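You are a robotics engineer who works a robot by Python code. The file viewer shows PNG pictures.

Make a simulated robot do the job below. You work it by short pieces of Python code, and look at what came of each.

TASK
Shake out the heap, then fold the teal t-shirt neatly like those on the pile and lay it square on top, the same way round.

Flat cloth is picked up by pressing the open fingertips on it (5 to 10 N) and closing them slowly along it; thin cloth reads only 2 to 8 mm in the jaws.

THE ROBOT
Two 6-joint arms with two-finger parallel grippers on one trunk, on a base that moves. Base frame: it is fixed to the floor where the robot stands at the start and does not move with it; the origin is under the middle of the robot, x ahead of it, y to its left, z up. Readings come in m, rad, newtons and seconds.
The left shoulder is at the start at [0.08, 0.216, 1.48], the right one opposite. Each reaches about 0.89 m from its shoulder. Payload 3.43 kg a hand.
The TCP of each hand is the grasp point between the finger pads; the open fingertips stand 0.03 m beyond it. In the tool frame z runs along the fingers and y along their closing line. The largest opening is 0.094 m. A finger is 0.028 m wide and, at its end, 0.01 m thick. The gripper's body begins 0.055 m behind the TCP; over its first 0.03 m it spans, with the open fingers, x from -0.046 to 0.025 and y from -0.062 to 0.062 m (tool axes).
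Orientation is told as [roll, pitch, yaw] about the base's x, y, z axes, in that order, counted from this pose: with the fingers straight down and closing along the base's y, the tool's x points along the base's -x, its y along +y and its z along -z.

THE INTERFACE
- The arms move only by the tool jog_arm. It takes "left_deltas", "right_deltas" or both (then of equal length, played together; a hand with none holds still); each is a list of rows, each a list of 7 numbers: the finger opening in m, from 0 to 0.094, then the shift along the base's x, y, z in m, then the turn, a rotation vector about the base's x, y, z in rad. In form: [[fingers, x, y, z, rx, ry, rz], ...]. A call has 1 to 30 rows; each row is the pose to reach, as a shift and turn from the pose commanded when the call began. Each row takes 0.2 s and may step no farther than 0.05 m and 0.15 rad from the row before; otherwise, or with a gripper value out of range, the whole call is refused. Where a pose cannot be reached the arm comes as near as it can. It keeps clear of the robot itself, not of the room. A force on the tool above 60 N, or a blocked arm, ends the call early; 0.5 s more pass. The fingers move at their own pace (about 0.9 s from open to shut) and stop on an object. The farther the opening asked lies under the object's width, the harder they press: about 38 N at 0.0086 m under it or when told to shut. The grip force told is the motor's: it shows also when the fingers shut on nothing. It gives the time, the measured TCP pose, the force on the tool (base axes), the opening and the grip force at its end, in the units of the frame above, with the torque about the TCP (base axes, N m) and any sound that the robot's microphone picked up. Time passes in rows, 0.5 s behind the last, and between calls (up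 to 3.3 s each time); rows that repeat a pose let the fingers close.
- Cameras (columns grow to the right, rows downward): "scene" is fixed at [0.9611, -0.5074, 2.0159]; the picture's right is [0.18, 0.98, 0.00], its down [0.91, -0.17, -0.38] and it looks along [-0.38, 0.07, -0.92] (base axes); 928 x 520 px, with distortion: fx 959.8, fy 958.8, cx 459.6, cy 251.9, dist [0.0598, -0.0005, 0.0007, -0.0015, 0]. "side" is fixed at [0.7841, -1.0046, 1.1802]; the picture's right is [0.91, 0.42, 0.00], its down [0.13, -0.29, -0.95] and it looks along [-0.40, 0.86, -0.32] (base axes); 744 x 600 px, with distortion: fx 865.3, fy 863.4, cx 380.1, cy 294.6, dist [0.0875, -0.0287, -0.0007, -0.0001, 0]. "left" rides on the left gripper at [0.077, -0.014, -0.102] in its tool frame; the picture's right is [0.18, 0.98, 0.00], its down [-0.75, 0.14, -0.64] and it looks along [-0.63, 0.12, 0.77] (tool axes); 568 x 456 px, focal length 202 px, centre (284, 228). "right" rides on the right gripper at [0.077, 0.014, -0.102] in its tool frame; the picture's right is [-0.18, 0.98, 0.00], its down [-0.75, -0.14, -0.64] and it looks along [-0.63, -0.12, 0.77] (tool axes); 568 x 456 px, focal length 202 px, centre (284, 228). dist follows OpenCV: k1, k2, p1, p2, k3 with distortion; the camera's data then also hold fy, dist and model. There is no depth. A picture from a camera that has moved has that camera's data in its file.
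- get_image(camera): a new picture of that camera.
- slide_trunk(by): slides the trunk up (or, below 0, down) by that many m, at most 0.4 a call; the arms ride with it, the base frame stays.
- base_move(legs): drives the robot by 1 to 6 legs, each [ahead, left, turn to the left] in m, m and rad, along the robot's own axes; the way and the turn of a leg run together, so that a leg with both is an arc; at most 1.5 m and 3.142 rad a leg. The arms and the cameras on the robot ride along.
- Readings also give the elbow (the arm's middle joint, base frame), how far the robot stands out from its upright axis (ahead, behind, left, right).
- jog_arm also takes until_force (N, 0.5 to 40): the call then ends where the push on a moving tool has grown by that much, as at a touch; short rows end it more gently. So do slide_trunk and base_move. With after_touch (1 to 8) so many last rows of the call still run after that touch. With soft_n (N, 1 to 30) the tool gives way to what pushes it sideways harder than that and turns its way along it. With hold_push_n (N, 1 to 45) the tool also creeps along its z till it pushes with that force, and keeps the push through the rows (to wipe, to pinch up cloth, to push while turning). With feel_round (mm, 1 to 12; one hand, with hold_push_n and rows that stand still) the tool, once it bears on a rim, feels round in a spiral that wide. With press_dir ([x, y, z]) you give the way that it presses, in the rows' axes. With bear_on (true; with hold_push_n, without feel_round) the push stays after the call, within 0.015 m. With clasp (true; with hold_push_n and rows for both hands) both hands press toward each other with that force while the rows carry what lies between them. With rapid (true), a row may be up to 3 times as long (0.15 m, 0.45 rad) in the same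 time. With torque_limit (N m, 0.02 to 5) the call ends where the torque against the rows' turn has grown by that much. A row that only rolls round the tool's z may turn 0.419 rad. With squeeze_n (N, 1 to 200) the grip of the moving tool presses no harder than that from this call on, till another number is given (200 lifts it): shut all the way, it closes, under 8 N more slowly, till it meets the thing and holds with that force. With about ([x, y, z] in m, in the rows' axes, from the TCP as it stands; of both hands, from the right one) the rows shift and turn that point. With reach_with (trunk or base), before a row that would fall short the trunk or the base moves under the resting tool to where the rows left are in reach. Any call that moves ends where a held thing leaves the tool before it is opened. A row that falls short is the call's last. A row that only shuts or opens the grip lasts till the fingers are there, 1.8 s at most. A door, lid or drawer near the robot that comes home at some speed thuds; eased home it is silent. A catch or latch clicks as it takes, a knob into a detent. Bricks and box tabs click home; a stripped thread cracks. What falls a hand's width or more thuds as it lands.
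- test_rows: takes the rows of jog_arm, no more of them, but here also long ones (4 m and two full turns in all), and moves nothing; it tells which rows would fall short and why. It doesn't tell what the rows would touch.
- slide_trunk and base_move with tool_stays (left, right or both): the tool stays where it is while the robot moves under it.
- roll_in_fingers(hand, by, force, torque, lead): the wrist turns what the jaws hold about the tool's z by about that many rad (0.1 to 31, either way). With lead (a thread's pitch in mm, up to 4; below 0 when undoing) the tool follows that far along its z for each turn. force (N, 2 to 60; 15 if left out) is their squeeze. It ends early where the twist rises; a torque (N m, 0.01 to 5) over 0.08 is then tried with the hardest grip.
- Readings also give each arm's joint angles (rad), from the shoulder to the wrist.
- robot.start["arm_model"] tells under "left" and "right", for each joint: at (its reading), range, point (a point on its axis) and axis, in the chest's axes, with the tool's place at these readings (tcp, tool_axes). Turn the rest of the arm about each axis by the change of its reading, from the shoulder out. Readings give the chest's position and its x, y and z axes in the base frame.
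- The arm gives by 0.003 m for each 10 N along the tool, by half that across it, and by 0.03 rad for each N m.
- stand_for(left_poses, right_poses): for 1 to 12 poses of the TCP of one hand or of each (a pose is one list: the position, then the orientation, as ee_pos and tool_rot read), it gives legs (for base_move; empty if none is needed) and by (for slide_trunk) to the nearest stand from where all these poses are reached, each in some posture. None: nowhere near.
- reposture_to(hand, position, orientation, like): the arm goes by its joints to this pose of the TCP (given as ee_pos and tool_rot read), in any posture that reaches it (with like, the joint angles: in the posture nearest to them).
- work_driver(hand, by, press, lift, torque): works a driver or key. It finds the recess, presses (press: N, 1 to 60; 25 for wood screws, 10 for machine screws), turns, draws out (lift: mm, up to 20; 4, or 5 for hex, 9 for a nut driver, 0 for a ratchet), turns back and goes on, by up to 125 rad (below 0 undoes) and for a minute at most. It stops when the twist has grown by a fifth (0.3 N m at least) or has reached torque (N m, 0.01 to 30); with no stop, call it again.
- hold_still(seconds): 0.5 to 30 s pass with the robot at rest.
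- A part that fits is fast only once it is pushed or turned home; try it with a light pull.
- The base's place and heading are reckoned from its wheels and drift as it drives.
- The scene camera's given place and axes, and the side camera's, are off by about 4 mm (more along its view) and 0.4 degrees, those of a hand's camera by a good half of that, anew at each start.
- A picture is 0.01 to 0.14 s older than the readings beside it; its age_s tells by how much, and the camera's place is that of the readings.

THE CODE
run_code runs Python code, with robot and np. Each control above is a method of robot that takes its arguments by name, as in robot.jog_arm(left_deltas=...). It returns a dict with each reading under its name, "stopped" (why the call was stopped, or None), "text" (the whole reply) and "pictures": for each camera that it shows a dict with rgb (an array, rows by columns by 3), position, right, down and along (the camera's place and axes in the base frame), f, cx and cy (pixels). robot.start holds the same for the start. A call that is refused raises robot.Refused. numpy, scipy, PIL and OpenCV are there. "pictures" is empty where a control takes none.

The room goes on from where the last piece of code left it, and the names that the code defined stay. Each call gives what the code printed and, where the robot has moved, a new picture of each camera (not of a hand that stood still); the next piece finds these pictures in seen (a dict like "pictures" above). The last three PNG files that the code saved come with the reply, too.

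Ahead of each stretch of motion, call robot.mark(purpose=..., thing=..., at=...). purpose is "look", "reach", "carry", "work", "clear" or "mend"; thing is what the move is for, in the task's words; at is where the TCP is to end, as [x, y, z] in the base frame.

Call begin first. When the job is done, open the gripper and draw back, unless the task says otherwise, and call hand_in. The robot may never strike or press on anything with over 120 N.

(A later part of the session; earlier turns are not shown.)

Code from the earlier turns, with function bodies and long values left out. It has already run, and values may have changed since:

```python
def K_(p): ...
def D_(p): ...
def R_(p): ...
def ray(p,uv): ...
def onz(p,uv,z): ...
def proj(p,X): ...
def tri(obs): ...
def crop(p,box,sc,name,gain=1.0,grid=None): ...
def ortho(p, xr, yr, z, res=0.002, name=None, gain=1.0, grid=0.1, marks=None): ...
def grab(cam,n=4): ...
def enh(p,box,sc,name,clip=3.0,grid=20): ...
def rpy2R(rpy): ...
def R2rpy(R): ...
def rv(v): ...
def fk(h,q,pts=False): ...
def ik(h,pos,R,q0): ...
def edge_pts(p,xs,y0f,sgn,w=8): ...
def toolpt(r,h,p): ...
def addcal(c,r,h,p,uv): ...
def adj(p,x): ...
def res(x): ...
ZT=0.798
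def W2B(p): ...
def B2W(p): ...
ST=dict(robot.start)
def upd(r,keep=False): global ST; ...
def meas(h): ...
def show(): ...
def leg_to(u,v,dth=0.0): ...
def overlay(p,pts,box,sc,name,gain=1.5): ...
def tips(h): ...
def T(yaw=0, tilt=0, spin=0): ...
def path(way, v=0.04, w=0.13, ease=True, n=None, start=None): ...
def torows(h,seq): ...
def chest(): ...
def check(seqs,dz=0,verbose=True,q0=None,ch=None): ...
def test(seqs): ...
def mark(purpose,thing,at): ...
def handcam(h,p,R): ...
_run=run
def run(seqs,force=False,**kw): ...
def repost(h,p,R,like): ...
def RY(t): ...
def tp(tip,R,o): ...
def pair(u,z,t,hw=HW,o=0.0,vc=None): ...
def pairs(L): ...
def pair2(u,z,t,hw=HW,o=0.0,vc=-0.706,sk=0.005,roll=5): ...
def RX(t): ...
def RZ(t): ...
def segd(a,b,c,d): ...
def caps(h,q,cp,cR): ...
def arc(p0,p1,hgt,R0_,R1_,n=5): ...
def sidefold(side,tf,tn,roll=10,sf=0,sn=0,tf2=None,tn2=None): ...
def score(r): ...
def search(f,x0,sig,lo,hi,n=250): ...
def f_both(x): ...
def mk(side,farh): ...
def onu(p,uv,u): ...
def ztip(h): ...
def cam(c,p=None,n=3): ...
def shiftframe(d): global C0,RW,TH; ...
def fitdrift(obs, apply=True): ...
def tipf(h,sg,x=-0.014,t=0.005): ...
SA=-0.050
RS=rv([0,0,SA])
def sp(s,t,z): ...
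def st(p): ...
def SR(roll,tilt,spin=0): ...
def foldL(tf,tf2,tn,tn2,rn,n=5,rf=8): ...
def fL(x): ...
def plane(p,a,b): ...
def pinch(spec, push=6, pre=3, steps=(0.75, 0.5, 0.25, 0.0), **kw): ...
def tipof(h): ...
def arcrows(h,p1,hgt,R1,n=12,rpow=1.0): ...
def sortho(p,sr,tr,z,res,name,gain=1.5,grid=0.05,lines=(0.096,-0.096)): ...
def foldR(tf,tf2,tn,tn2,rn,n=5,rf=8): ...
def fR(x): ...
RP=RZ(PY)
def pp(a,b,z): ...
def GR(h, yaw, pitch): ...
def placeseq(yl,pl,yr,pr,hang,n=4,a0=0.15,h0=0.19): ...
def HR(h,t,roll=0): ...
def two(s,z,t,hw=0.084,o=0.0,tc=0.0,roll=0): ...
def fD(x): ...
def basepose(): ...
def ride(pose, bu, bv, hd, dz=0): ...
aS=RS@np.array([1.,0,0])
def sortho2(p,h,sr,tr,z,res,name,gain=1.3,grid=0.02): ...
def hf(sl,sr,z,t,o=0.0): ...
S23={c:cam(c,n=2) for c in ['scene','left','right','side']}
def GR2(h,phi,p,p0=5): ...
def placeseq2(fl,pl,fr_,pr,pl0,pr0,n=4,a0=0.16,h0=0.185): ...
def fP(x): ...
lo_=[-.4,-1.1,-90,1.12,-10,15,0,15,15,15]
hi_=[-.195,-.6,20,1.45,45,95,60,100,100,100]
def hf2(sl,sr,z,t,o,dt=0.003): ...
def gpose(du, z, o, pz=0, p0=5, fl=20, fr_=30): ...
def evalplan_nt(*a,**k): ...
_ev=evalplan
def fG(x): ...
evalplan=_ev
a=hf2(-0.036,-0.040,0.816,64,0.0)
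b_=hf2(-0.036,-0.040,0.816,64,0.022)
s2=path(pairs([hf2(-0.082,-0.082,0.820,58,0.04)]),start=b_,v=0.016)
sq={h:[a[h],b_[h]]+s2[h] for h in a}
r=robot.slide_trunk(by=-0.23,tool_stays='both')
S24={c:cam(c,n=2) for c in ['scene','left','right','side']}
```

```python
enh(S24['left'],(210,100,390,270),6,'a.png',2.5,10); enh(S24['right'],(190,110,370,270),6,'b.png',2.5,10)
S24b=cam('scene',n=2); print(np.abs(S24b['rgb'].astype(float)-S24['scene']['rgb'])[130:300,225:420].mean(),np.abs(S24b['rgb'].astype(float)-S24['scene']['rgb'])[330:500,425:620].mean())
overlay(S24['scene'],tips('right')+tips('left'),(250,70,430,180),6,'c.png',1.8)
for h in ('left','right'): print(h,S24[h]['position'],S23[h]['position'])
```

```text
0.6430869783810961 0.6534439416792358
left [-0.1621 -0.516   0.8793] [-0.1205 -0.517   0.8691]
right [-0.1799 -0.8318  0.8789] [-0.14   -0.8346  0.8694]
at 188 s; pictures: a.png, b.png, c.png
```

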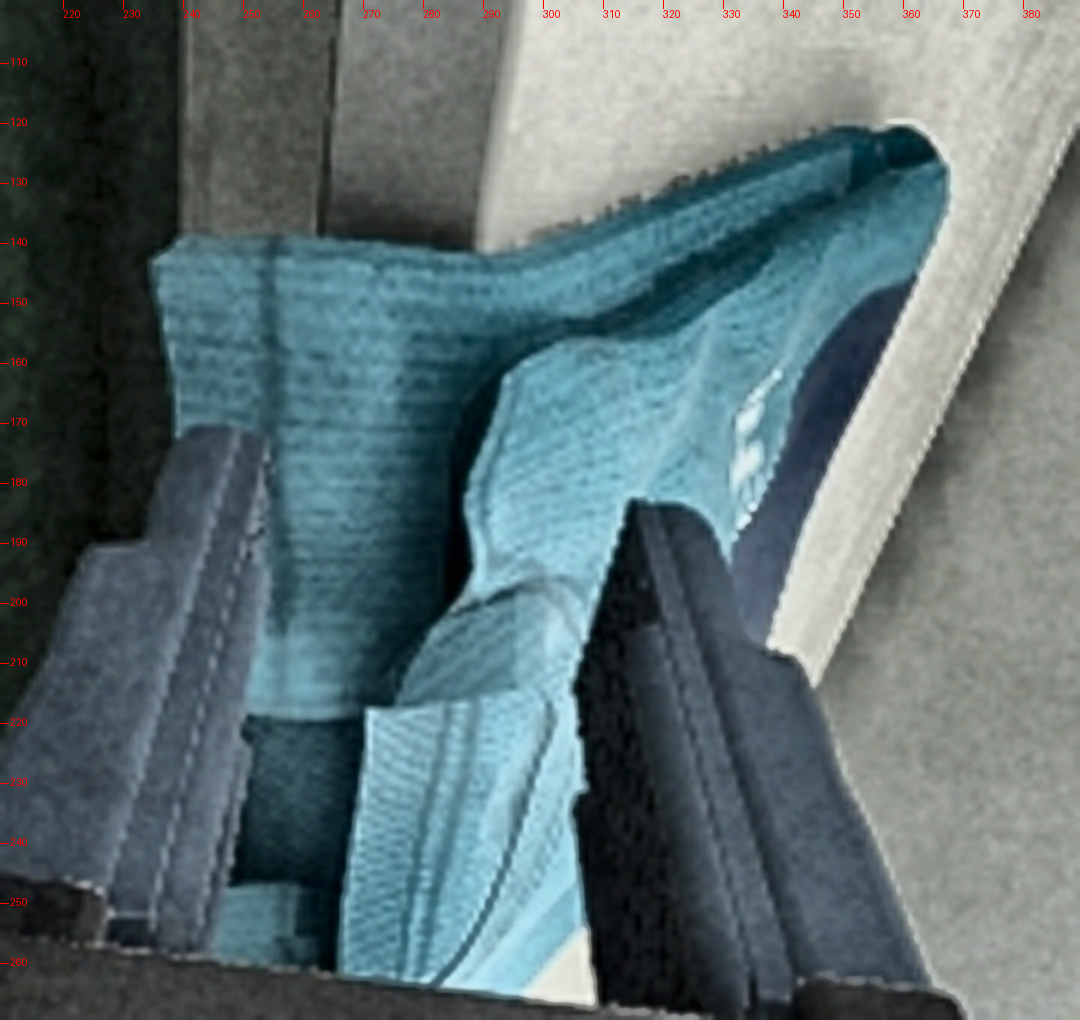

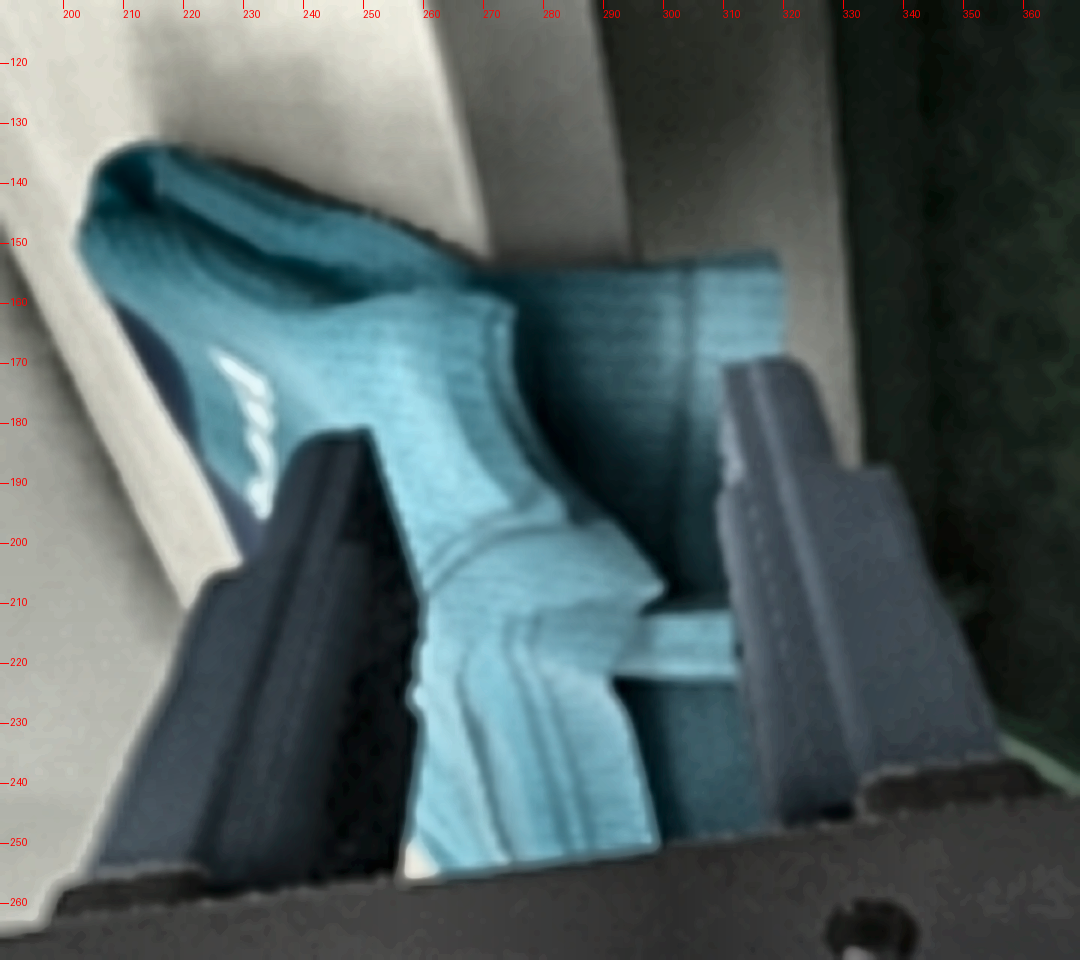

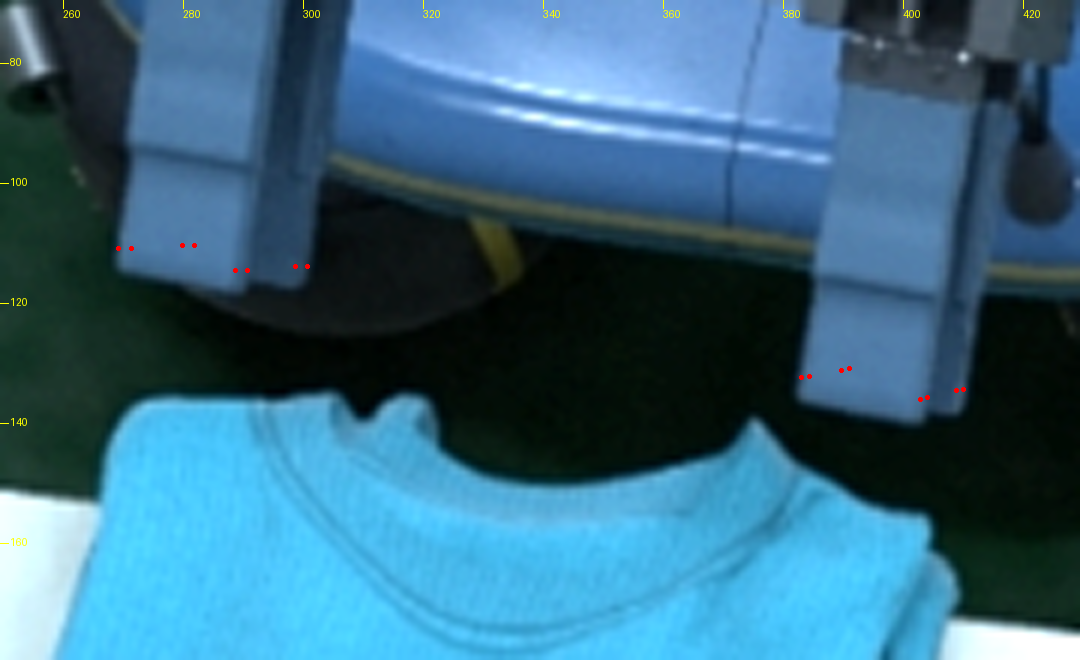

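```python
def tipc(h,x,sg):
    p,R=meas(h); s=np.sign(R[2,1])*sg; return p+R@np.array([x,s*ST[h+'_opening']/2,.03])
sc=S24['scene']
obs=[(sc,tipc('right',0,1),proj(sc,tipc('right',0,1))+[0,3.5]),(sc,tipc('left',0,1),proj(sc,tipc('left',0,1))+[0,3.8])]
fitdrift(obs)
S24['left']=cam('left'); S24['right']=cam('right')
sq=path(pairs([gpose(-0.07,0.795,0.094)]),v=0.025,w=0.11); check(sq); test(sq)
r=run(sq)
S25={c:cam(c,n=3) for c in ['scene','left','right','side']}
enh(S25['left'],(170,60,400,270),5,'a.png',2.5,10); enh(S25['right'],(160,60,390,270),5,'b.png',2.5,10)
for h in ('left','right'): print(h,S25[h]['position'])
```

```text
drift [ 0.0057  0.0014 -0.0004] res [-0.1  0.1  0.1 -0.1 -0.1]
left n 8 max err 0.0000 at 1 qmin [-0.4  -0.12  0.    2.05 -1.08 -1.28 -1.47] qmax [-0.15  0.1   0.    2.22 -0.13 -0.82 -0.59] max dq 0.19 elbow zmin 0.74 last [-0.4  -0.12  0.    2.05 -1.08 -0.82 -0.59]
right n 8 max err 0.0000 at 2 qmin [-0.6  -0.07  0.    2.   -0.53 -1.34 -1.77] qmax [-0.39  0.23  0.    2.08  0.21 -0.45 -1.1 ] max dq 0.18 elbow zmin 0.74 last [-0.39 -0.07  0.    2.    0.21 -0.45 -1.77]
every row is in reach
t 190.9 stopped None base [-0.6559 -0.7578] -0.0111 chest z 1.1035
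  left [-0.0987 -0.6011  0.7966] z [ 0.95  0.29 -0.09] y [0.08 0.03 1.  ] err [-0.0001 -0.0004 -0.001 ] 0.001 open 0.0939 grip 0.1 F [7.3 7.1 1.8] q [-0.4, -0.119, 0.0, 2.044, -1.084, -0.824, -0.588]
  right [-0.0964 -0.7584  0.7972] z [ 0.89  0.45 -0.09] y [-0.08 -0.04 -1.  ] err [ 0.0002 -0.0006 -0.0004] 0.002 open 0.0939 grip 0.0 F [-1.8 -3.8  0.6] q [-0.391, -0.07, 0.0, 1.997, 0.208, -0.454, -1.766]
  >> ["left joints allow a turn about the tool's z of: [2.269, -3.491]", "right joints allow a turn about the tool's z of: [4.712, -1.222]"]
left [-0.2197 -0.5582  0.7914]
right [-0.1523 -0.8742  0.7919]
at 191 s; pictures: scene, right, left, side, a.png, b.png
```

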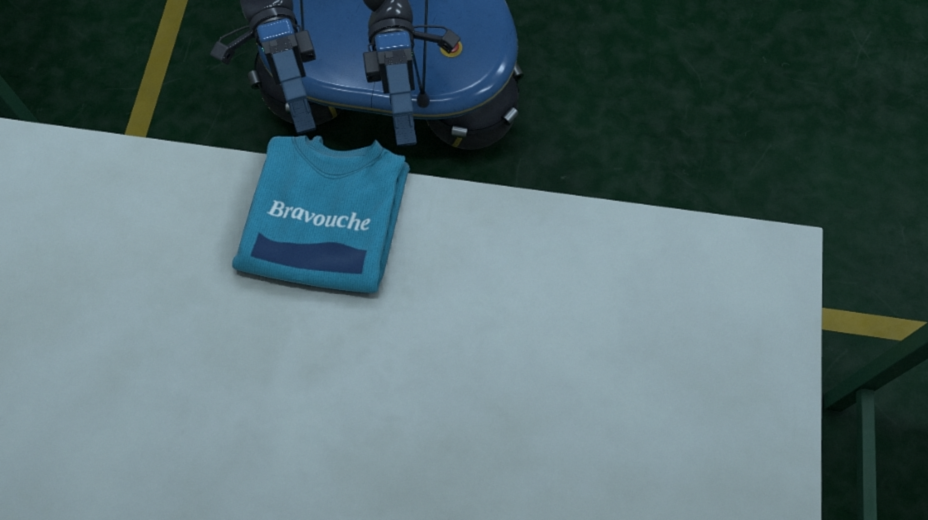

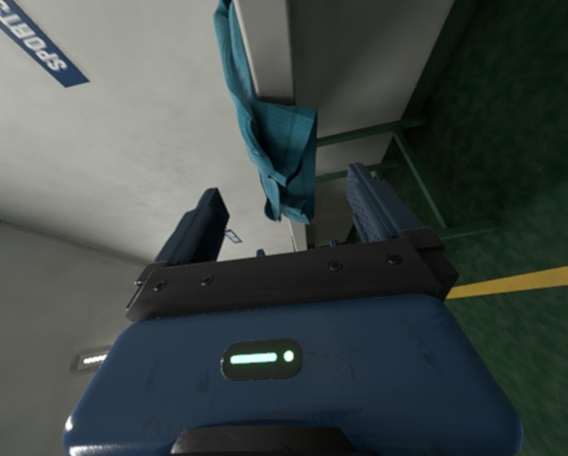

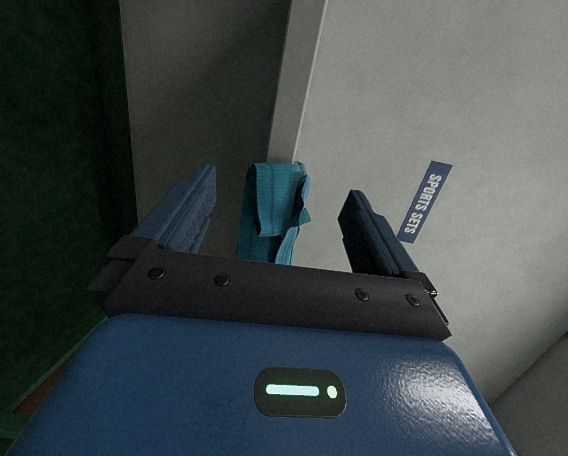

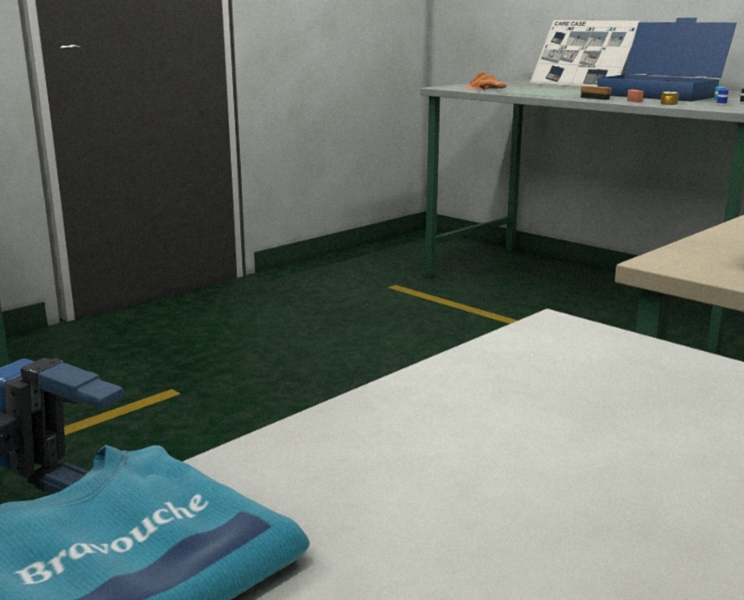

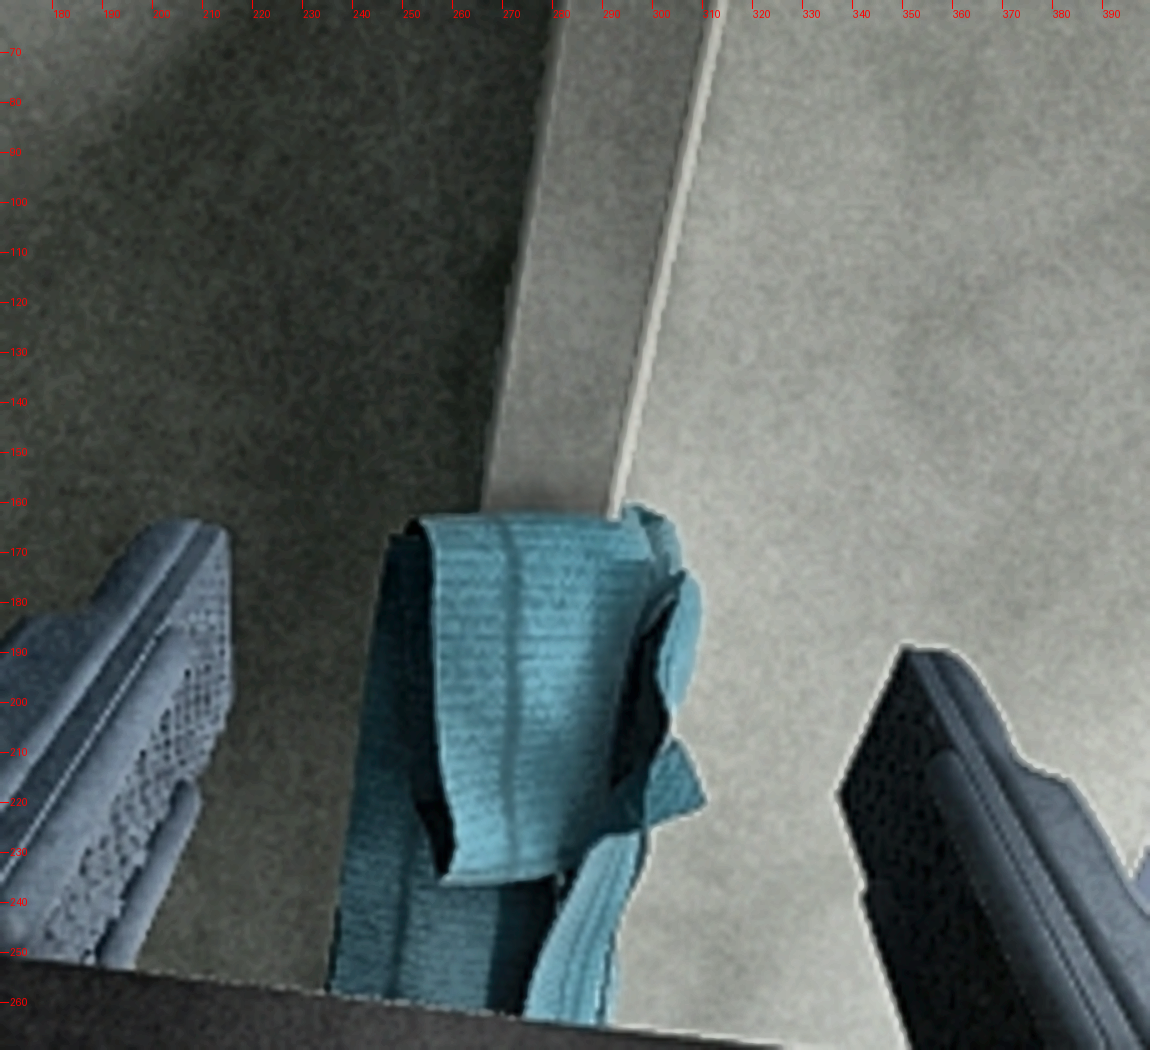

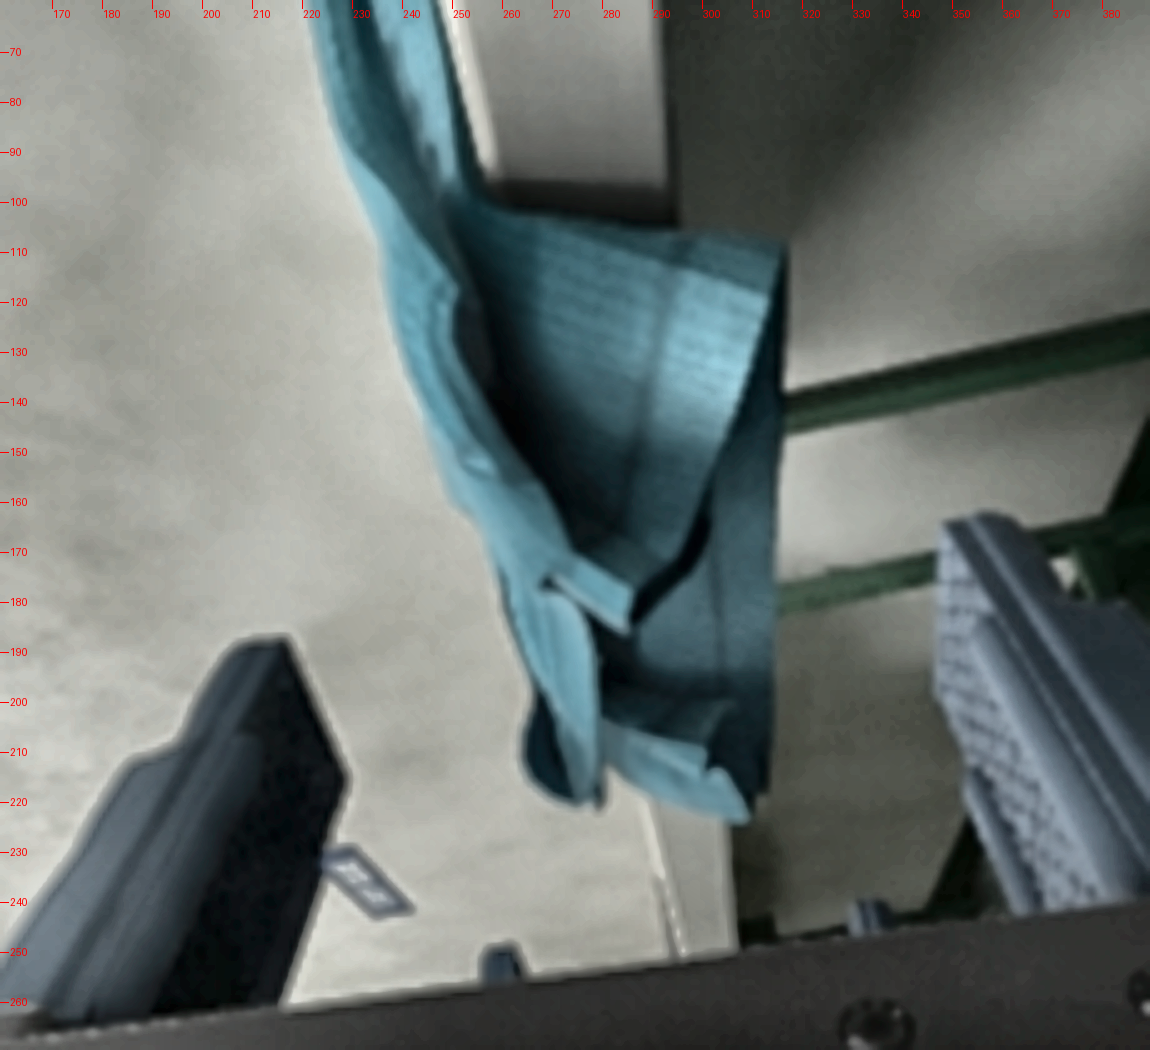

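```python
def lineuz(obs,v):
    A=[plane(p,a,b) for p,a,b in obs]; return np.linalg.solve([A[0][0],A[1][0],[0,1,0]],[A[0][1],A[1][1],v])
print('L top',lineuz([(S24['left'],(295.5,100),(289.5,138)),(S25['left'],(314.5,60),(294.3,158))],-0.56),'L bottom',lineuz([(S24['left'],(266,100),(263,138)),(S25['left'],(281,60),(266,160))],-0.56))
print('R top',lineuz([(S24['right'],(261,110),(269,150)),(S25['right'],(248,62),(256,92))],-0.8),'R bottom',lineuz([(S24['right'],(287.5,110),(294,152)),(S25['right'],(291,62),(294,100))],-0.8))
def P_(o): X,e=tri(o); return X,st(X).round(4),e
print('L hem flap corner',P_([(S24['left'],(234.5,143)),(S25['left'],(255,165))]))
print('L hem base corner',P_([(S24['left'],(239,139)),(S25['left'],(248,167))]))
print('L flap inner',P_([(S25['left'],(258,236)),(S25['right'],(309,224))]))
print('L shoulder corner',P_([(S24['left'],(293,162)),(S25['left'],(306,174)),(S24['scene'],(404,156))]))
print('R hem corner',P_([(S24['right'],(318,152)),(S25['right'],(316,108))]))
print('R shoulder corner',P_([(S24['right'],(275,161)),(S25['right'],(251,118)),(S24['scene'],(272,137))]))
print('R flap inner',P_([(S25['right'],(286,185)),(S24['scene'],(318,136))]))
print(onu(S25['left'],[(247,170),(236,255)],-0.005),onu(S25['right'],[(317,110),(315,180),(313,218)],-0.005))
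```

```text
L top [-0.0036 -0.56    0.7979] L bottom [-0.0009 -0.56    0.7696]
R top [-0.0001 -0.8     0.7999] R bottom [ 0.005  -0.8     0.7716]
L hem flap corner (array([-0.0317, -0.5803,  0.7639]), array([-0.0658,  0.0996,  0.7639]), [0.0, 0.0])
L hem base corner (array([-0.0154, -0.5845,  0.7546]), array([-0.0493,  0.0962,  0.7546]), [0.001, 0.001])
L flap inner (array([-0.0504, -0.6401,  0.7757]), array([-0.0814,  0.0388,  0.7757]), [0.0028, 0.0028])
L shoulder corner (array([-0.0174, -0.5824,  0.8121]), array([-0.0513,  0.0982,  0.8121]), [0.0004, 0.0022, 0.0019])
R hem corner (array([-0.0135, -0.7665,  0.7577]), array([-0.0382, -0.0856,  0.7577]), [0.0005, 0.0005])
R shoulder corner (array([-0.0214, -0.7765,  0.8071]), array([-0.0457, -0.0959,  0.8071]), [0.0008, 0.0008, 0.0012])
R flap inner (array([-0.0407, -0.7158,  0.7919]), array([-0.068 , -0.0363,  0.7919]), [0.001, 0.001])
[[-0.005  -0.59    0.7526]
 [-0.005  -0.6929  0.7525]] [[-0.005  -0.7587  0.7551]
 [-0.005  -0.665   0.7553]
 [-0.005  -0.5572  0.7571]]
at 191 s; pictures: none, as the robot has not moved
```

```python
FL,FR=19,27
def gp(u,zpad,o,p0=2,oc=None):
    # u: leading corner of the lower fingertip; zpad: its pad height at opening o
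    out={}
    for h,t,f in (('left',0.086,FL),('right',-0.065,FR)):
        R=RS@GR2(h,f,0,p0); up=R[:,1]*np.sign(R[2,1]); P=sp(0,t,zpad); P=P+aS*(u-0.014*np.sin(np.radians(f)+SA)-P[0])/aS[0]
        out[h]=tp(P+up*o/2,R,o if oc is None else oc)
    return out
sq=path(pairs([gp(-0.035,0.742,0.094),gp(0.031,0.742,0.094)]),v=0.02)
s2=path(pairs([gp(0.027,0.754,0.094),gp(0.008,0.761,0.094),gp(-0.008,0.765,0.094)]),start={h:sq[h][-1] for h in sq},v=0.008)
sq={h:sq[h]+s2[h] for h in sq}
check(sq); test(sq)
mark('reach','collar end of the folded teal t-shirt',gp(0.004,0.82,0.008)['left'][0])
r=run(sq)
S26={c:cam(c,n=2) for c in ['left','right']}
enh(S26['left'],(170,80,400,270),5,'a.png',2.5,10); enh(S26['right'],(170,60,400,270),5,'b.png',2.5,10)
```

```text
left n 15 max err 0.0000 at 14 qmin [-0.38 -0.1   0.    1.72 -1.15 -0.79 -0.61] qmax [-0.3   0.12  0.    2.01 -1.07 -0.66 -0.5 ] max dq 0.07 elbow zmin 0.74 last [-0.33  0.03  0.    1.9  -1.07 -0.73 -0.61]
right n 15 max err 0.0000 at 14 qmin [-0.4  -0.05  0.    1.67  0.14 -0.41 -1.91] qmax [-0.33  0.16  0.    1.96  0.35 -0.31 -1.7 ] max dq 0.07 elbow zmin 0.74 last [-0.36  0.07  0.    1.85  0.17 -0.39 -1.73]
every row is in reach
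t 194.3 stopped None base [-0.6559 -0.7578] -0.0111 chest z 1.1035
  left [-0.0399 -0.6023  0.8119] z [ 0.96  0.27 -0.03] y [0.03 0.01 1.  ] err [-0.0008  0.0005 -0.0011] 0.007 open 0.0939 grip 0.0 F [6.6 4.9 1. ] q [-0.328, 0.024, 0.0, 1.904, -1.068, -0.719, -0.602]
  right [-0.0393 -0.7578  0.8115] z [ 0.91  0.41 -0.03] y [-0.03 -0.01 -1.  ] err [ 0.0003 -0.0003 -0.0015] 0.004 open 0.0939 grip 0.0 F [ 0.  -3.4  0.7] q [-0.365, 0.072, 0.0, 1.847, 0.166, -0.387, -1.726]
  >> ["left joints allow a turn about the tool's z of: [2.269, -3.491]", "right joints allow a turn about the tool's z of: [4.712, -1.222]"]
at 194 s; pictures: scene, right, left, side, a.png, b.png
```

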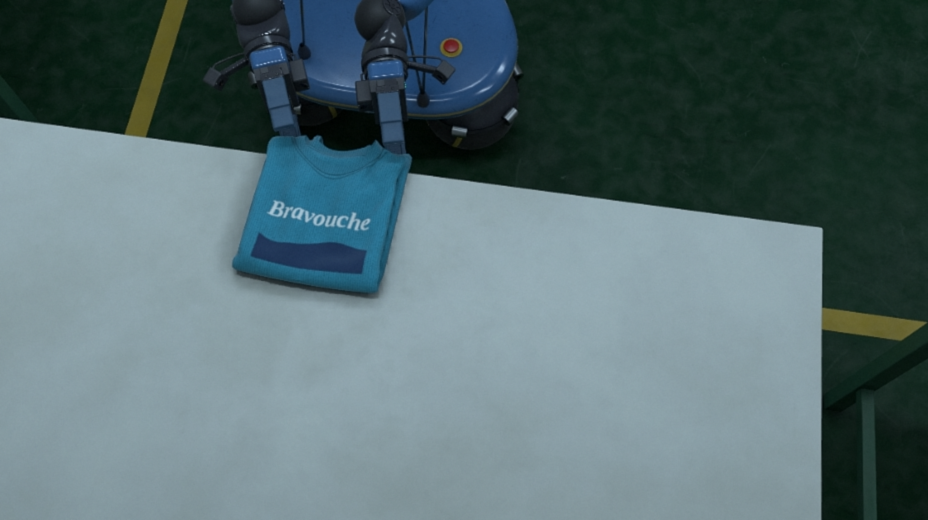

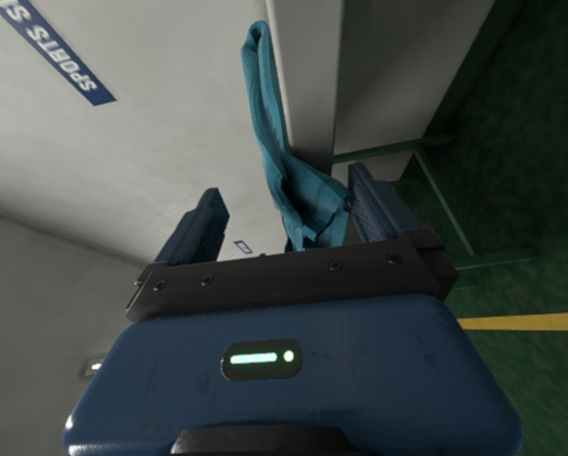

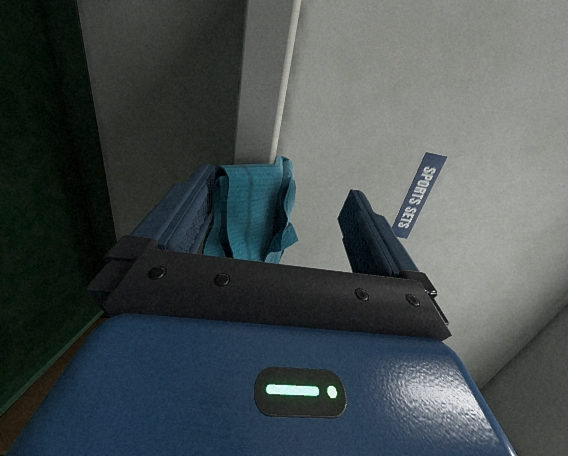

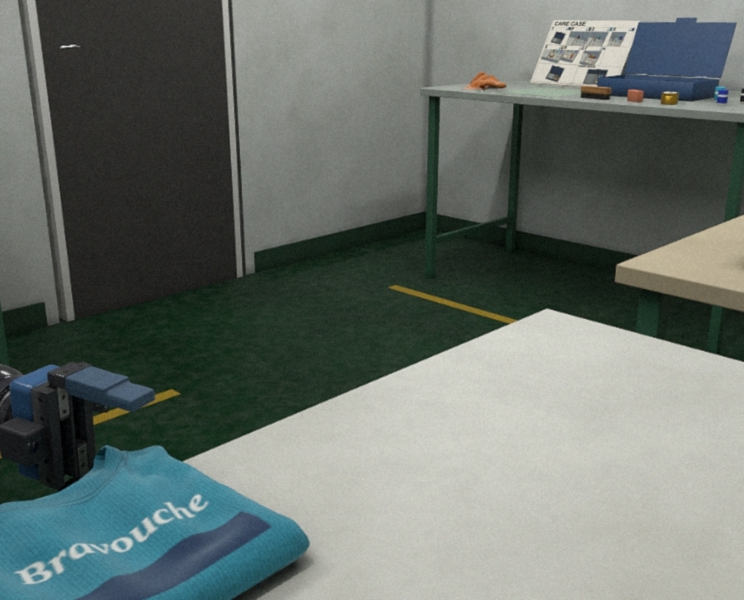

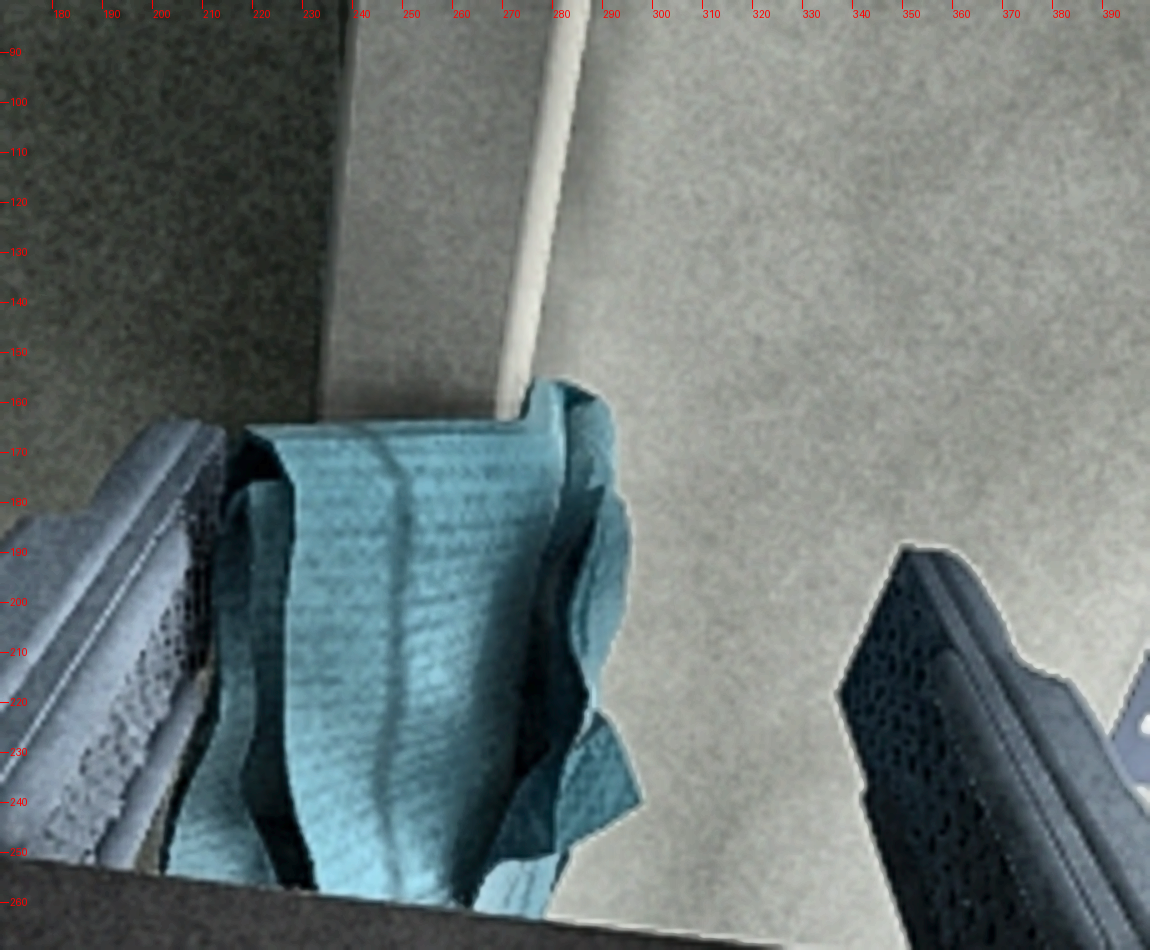

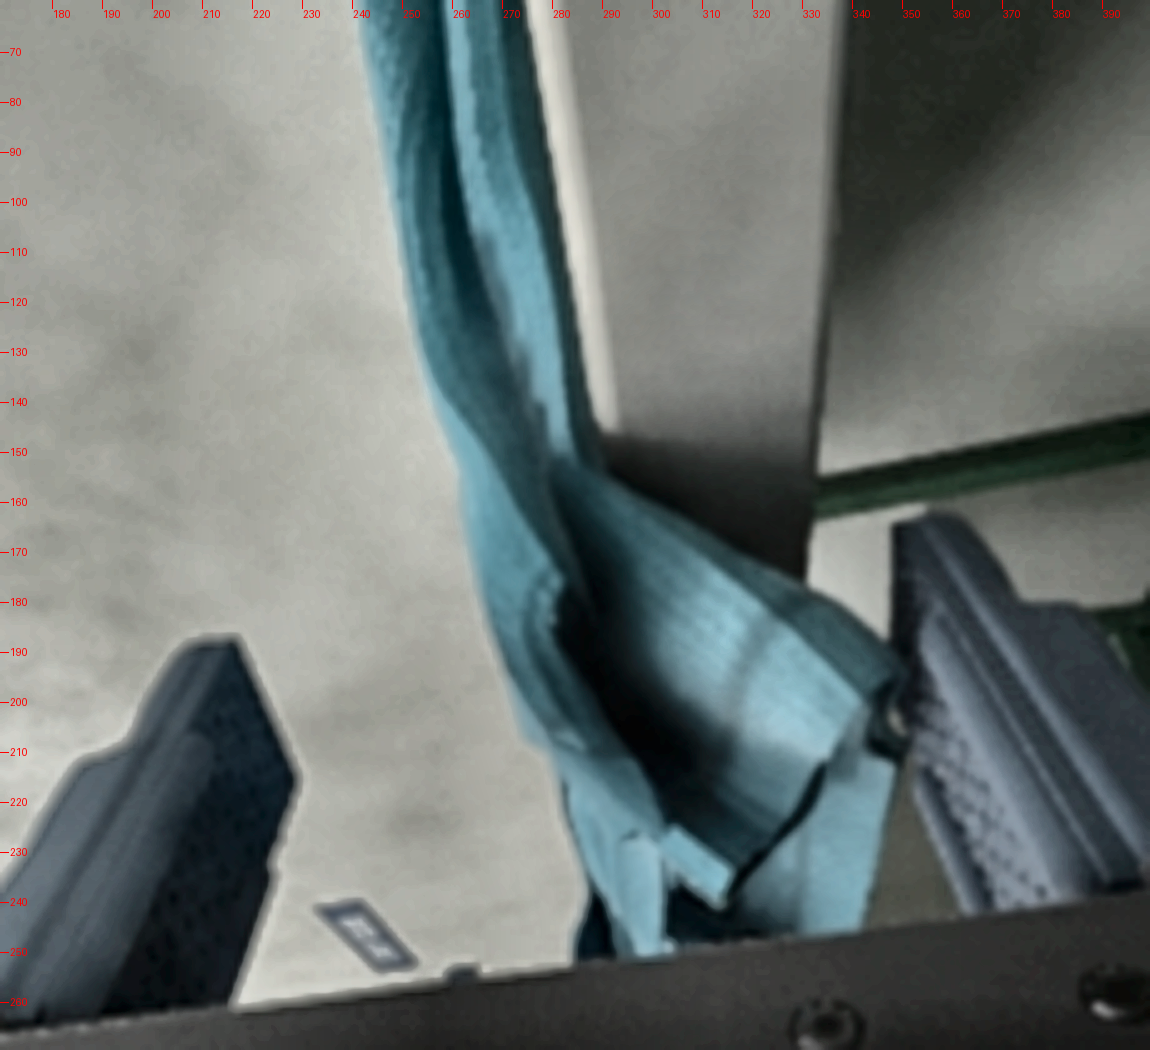

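```python
import inspect
show()
```

```text
t 194.3 stopped None base [-0.6559 -0.7578] -0.0111 chest z 1.1035
  left [-0.0399 -0.6023  0.8119] z [ 0.96  0.27 -0.03] y [0.03 0.01 1.  ] err [-0.0008  0.0005 -0.0011] 0.007 open 0.0939 grip 0.0 F [6.6 4.9 1. ] q [-0.328, 0.024, 0.0, 1.904, -1.068, -0.719, -0.602]
  right [-0.0393 -0.7578  0.8115] z [ 0.91  0.41 -0.03] y [-0.03 -0.01 -1.  ] err [ 0.0003 -0.0003 -0.0015] 0.004 open 0.0939 grip 0.0 F [ 0.  -3.4  0.7] q [-0.365, 0.072, 0.0, 1.847, 0.166, -0.387, -1.726]
  >> ["left joints allow a turn about the tool's z of: [2.269, -3.491]", "right joints allow a turn about the tool's z of: [4.712, -1.222]"]
at 194 s; pictures: none, as the robot has not moved
```

```python
from PIL import Image
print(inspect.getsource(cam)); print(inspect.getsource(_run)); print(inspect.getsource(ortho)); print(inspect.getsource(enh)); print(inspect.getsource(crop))
pl=robot.get_image(camera='left'); pr=robot.get_image(camera='right'); ps=robot.get_image(camera='side'); pc=robot.get_image(camera='scene')
print(type(pl), pl.keys() if hasattr(pl,'keys') else '')
def g(p,n): 
    return p['pictures'][n]['rgb'] if 'pictures' in p else p['rgb']
L=g(pl,'left'); R_=g(pr,'right')
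Image.fromarray(np.hstack([L,R_]).astype(np.uint8)).resize((1704,684),Image.LANCZOS).save('/tmp/a.png')
Image.fromarray(g(ps,'side').astype(np.uint8)).save('/tmp/b.png')
Image.fromarray(g(pc,'scene').astype(np.uint8)).save('/tmp/c.png')
```

```text
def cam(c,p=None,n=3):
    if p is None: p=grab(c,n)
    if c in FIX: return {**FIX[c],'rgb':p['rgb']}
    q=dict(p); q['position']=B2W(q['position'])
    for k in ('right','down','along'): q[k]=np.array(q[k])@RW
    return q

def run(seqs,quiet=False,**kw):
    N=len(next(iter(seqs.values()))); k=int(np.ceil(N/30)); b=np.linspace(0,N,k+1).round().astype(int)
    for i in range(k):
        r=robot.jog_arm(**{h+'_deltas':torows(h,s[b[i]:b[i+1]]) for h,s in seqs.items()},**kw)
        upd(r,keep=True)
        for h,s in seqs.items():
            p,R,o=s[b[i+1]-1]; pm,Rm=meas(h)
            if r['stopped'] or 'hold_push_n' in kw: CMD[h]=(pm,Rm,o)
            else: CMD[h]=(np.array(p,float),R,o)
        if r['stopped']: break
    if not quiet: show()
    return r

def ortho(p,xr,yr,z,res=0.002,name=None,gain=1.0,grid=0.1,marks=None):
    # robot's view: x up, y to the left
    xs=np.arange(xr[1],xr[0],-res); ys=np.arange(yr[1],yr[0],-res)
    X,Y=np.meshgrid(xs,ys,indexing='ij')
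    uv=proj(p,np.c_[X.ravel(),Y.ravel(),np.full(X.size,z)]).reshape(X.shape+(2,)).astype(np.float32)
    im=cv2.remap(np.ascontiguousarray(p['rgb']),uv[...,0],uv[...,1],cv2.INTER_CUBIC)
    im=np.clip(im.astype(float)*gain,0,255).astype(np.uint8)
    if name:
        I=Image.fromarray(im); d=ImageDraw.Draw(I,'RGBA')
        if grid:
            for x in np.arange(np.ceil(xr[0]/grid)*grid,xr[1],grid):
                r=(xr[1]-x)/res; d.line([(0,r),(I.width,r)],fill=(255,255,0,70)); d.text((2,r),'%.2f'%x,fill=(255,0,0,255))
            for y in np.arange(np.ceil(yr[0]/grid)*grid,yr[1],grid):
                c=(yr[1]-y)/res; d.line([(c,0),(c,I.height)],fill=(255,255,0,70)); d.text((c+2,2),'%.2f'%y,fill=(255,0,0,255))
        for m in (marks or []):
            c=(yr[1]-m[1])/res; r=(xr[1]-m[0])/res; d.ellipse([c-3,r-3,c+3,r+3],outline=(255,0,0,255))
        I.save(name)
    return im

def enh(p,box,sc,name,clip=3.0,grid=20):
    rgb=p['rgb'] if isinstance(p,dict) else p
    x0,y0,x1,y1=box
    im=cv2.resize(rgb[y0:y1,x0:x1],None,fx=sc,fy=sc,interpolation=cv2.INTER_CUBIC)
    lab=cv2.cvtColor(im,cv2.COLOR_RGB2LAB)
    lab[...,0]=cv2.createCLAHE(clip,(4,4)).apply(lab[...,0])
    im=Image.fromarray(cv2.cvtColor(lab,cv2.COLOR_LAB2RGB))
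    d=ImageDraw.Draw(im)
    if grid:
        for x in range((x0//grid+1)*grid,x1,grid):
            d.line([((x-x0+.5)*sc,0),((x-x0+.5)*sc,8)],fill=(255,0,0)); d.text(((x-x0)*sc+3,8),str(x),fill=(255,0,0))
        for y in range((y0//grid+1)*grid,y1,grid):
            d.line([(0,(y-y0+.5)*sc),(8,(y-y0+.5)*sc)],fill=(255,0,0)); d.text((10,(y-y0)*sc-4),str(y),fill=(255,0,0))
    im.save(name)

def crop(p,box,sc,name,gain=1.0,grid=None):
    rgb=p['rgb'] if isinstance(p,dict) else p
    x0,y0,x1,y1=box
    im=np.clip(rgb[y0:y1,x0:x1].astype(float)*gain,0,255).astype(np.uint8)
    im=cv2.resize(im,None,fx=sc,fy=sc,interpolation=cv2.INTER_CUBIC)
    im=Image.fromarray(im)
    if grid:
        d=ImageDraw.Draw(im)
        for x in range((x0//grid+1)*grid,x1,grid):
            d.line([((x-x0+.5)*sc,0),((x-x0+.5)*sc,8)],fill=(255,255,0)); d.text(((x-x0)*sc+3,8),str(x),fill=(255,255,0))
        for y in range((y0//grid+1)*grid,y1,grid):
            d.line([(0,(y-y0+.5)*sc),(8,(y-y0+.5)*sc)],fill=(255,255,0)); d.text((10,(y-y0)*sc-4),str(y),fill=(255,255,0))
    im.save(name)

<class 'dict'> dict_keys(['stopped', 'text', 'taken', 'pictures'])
at 194 s; pictures: a.png, b.png, c.png
```

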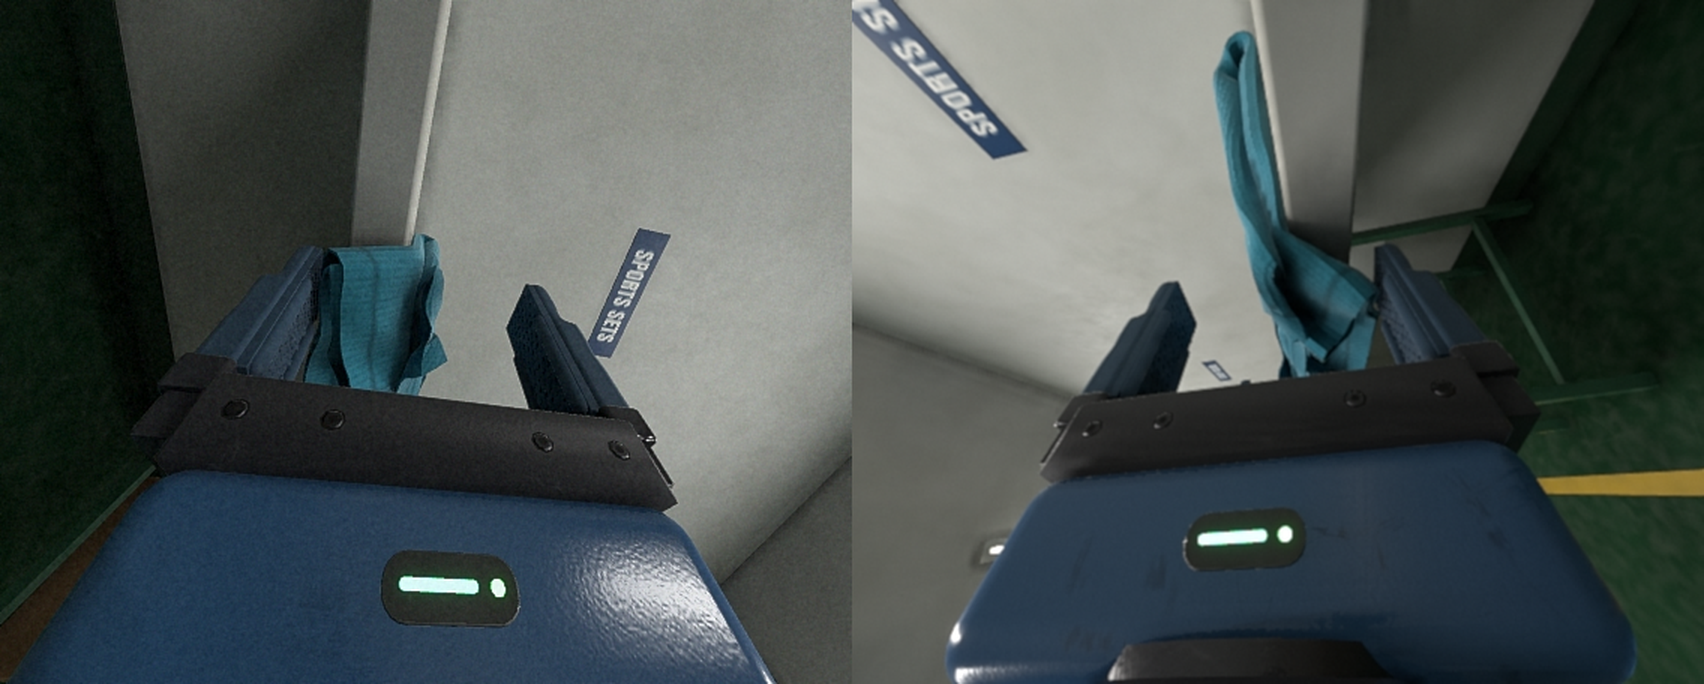

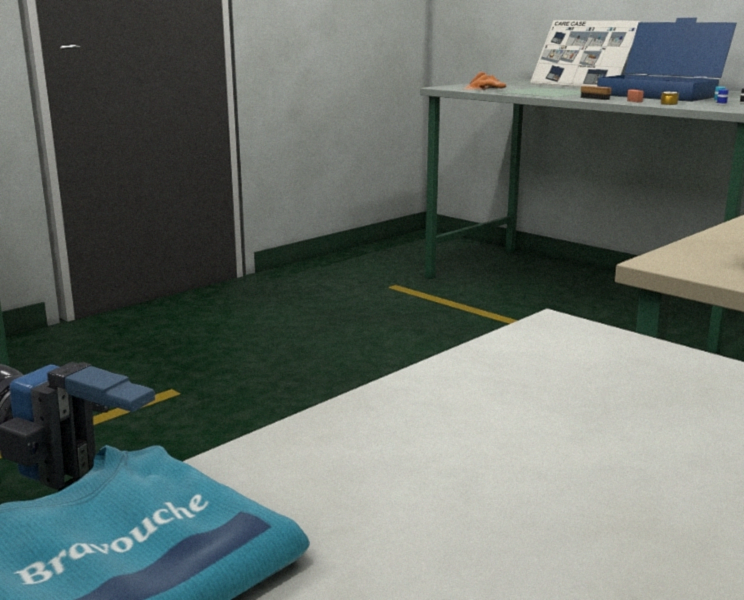

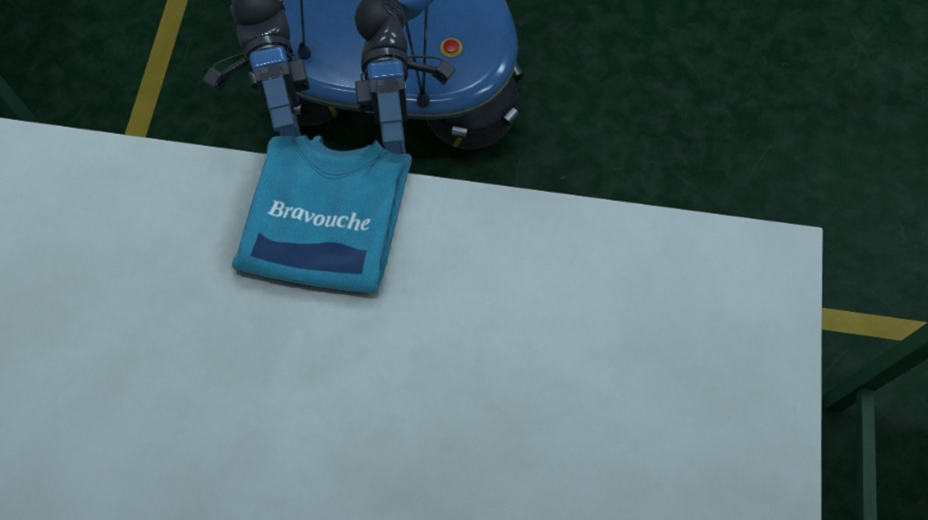

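```python
cL=cam('left',n=4); cR=cam('right',n=4)
enh(cL,(170,130,390,290),6,'/tmp/a.png',clip=2.5)
enh(cR,(190,120,410,280),6,'/tmp/b.png',clip=2.5)
print(cL['position'],cR['position'])
for h in ('left','right'):
    print(h,np.array(tips(h)).round(3))
def onv(p,px,v):
    a=onz(p,px,0.5); o=np.array(p['position']); d=a-o; return o+d*(v-o[1])/d[1]
print(sp(-0.03,0.10,0.8),sp(-0.03,-0.095,0.8))
```

```text
[-0.1594 -0.5567  0.8008] [-0.101  -0.8702  0.8003]
left [[-0.009 -0.608  0.764]
 [-0.009 -0.608  0.754]
 [-0.006 -0.607  0.858]
 [-0.006 -0.607  0.868]
 [-0.016 -0.581  0.764]
 [-0.017 -0.581  0.754]
 [-0.013 -0.58   0.858]
 [-0.013 -0.58   0.868]]
right [[-0.016 -0.732  0.857]
 [-0.016 -0.732  0.867]
 [-0.019 -0.733  0.764]
 [-0.019 -0.734  0.754]
 [-0.005 -0.758  0.857]
 [-0.004 -0.758  0.867]
 [-0.008 -0.759  0.764]
 [-0.008 -0.759  0.754]]
[ 0.004  -0.5816  0.8   ] [-0.0057 -0.7764  0.8   ]
at 194 s; pictures: a.png, b.png
```

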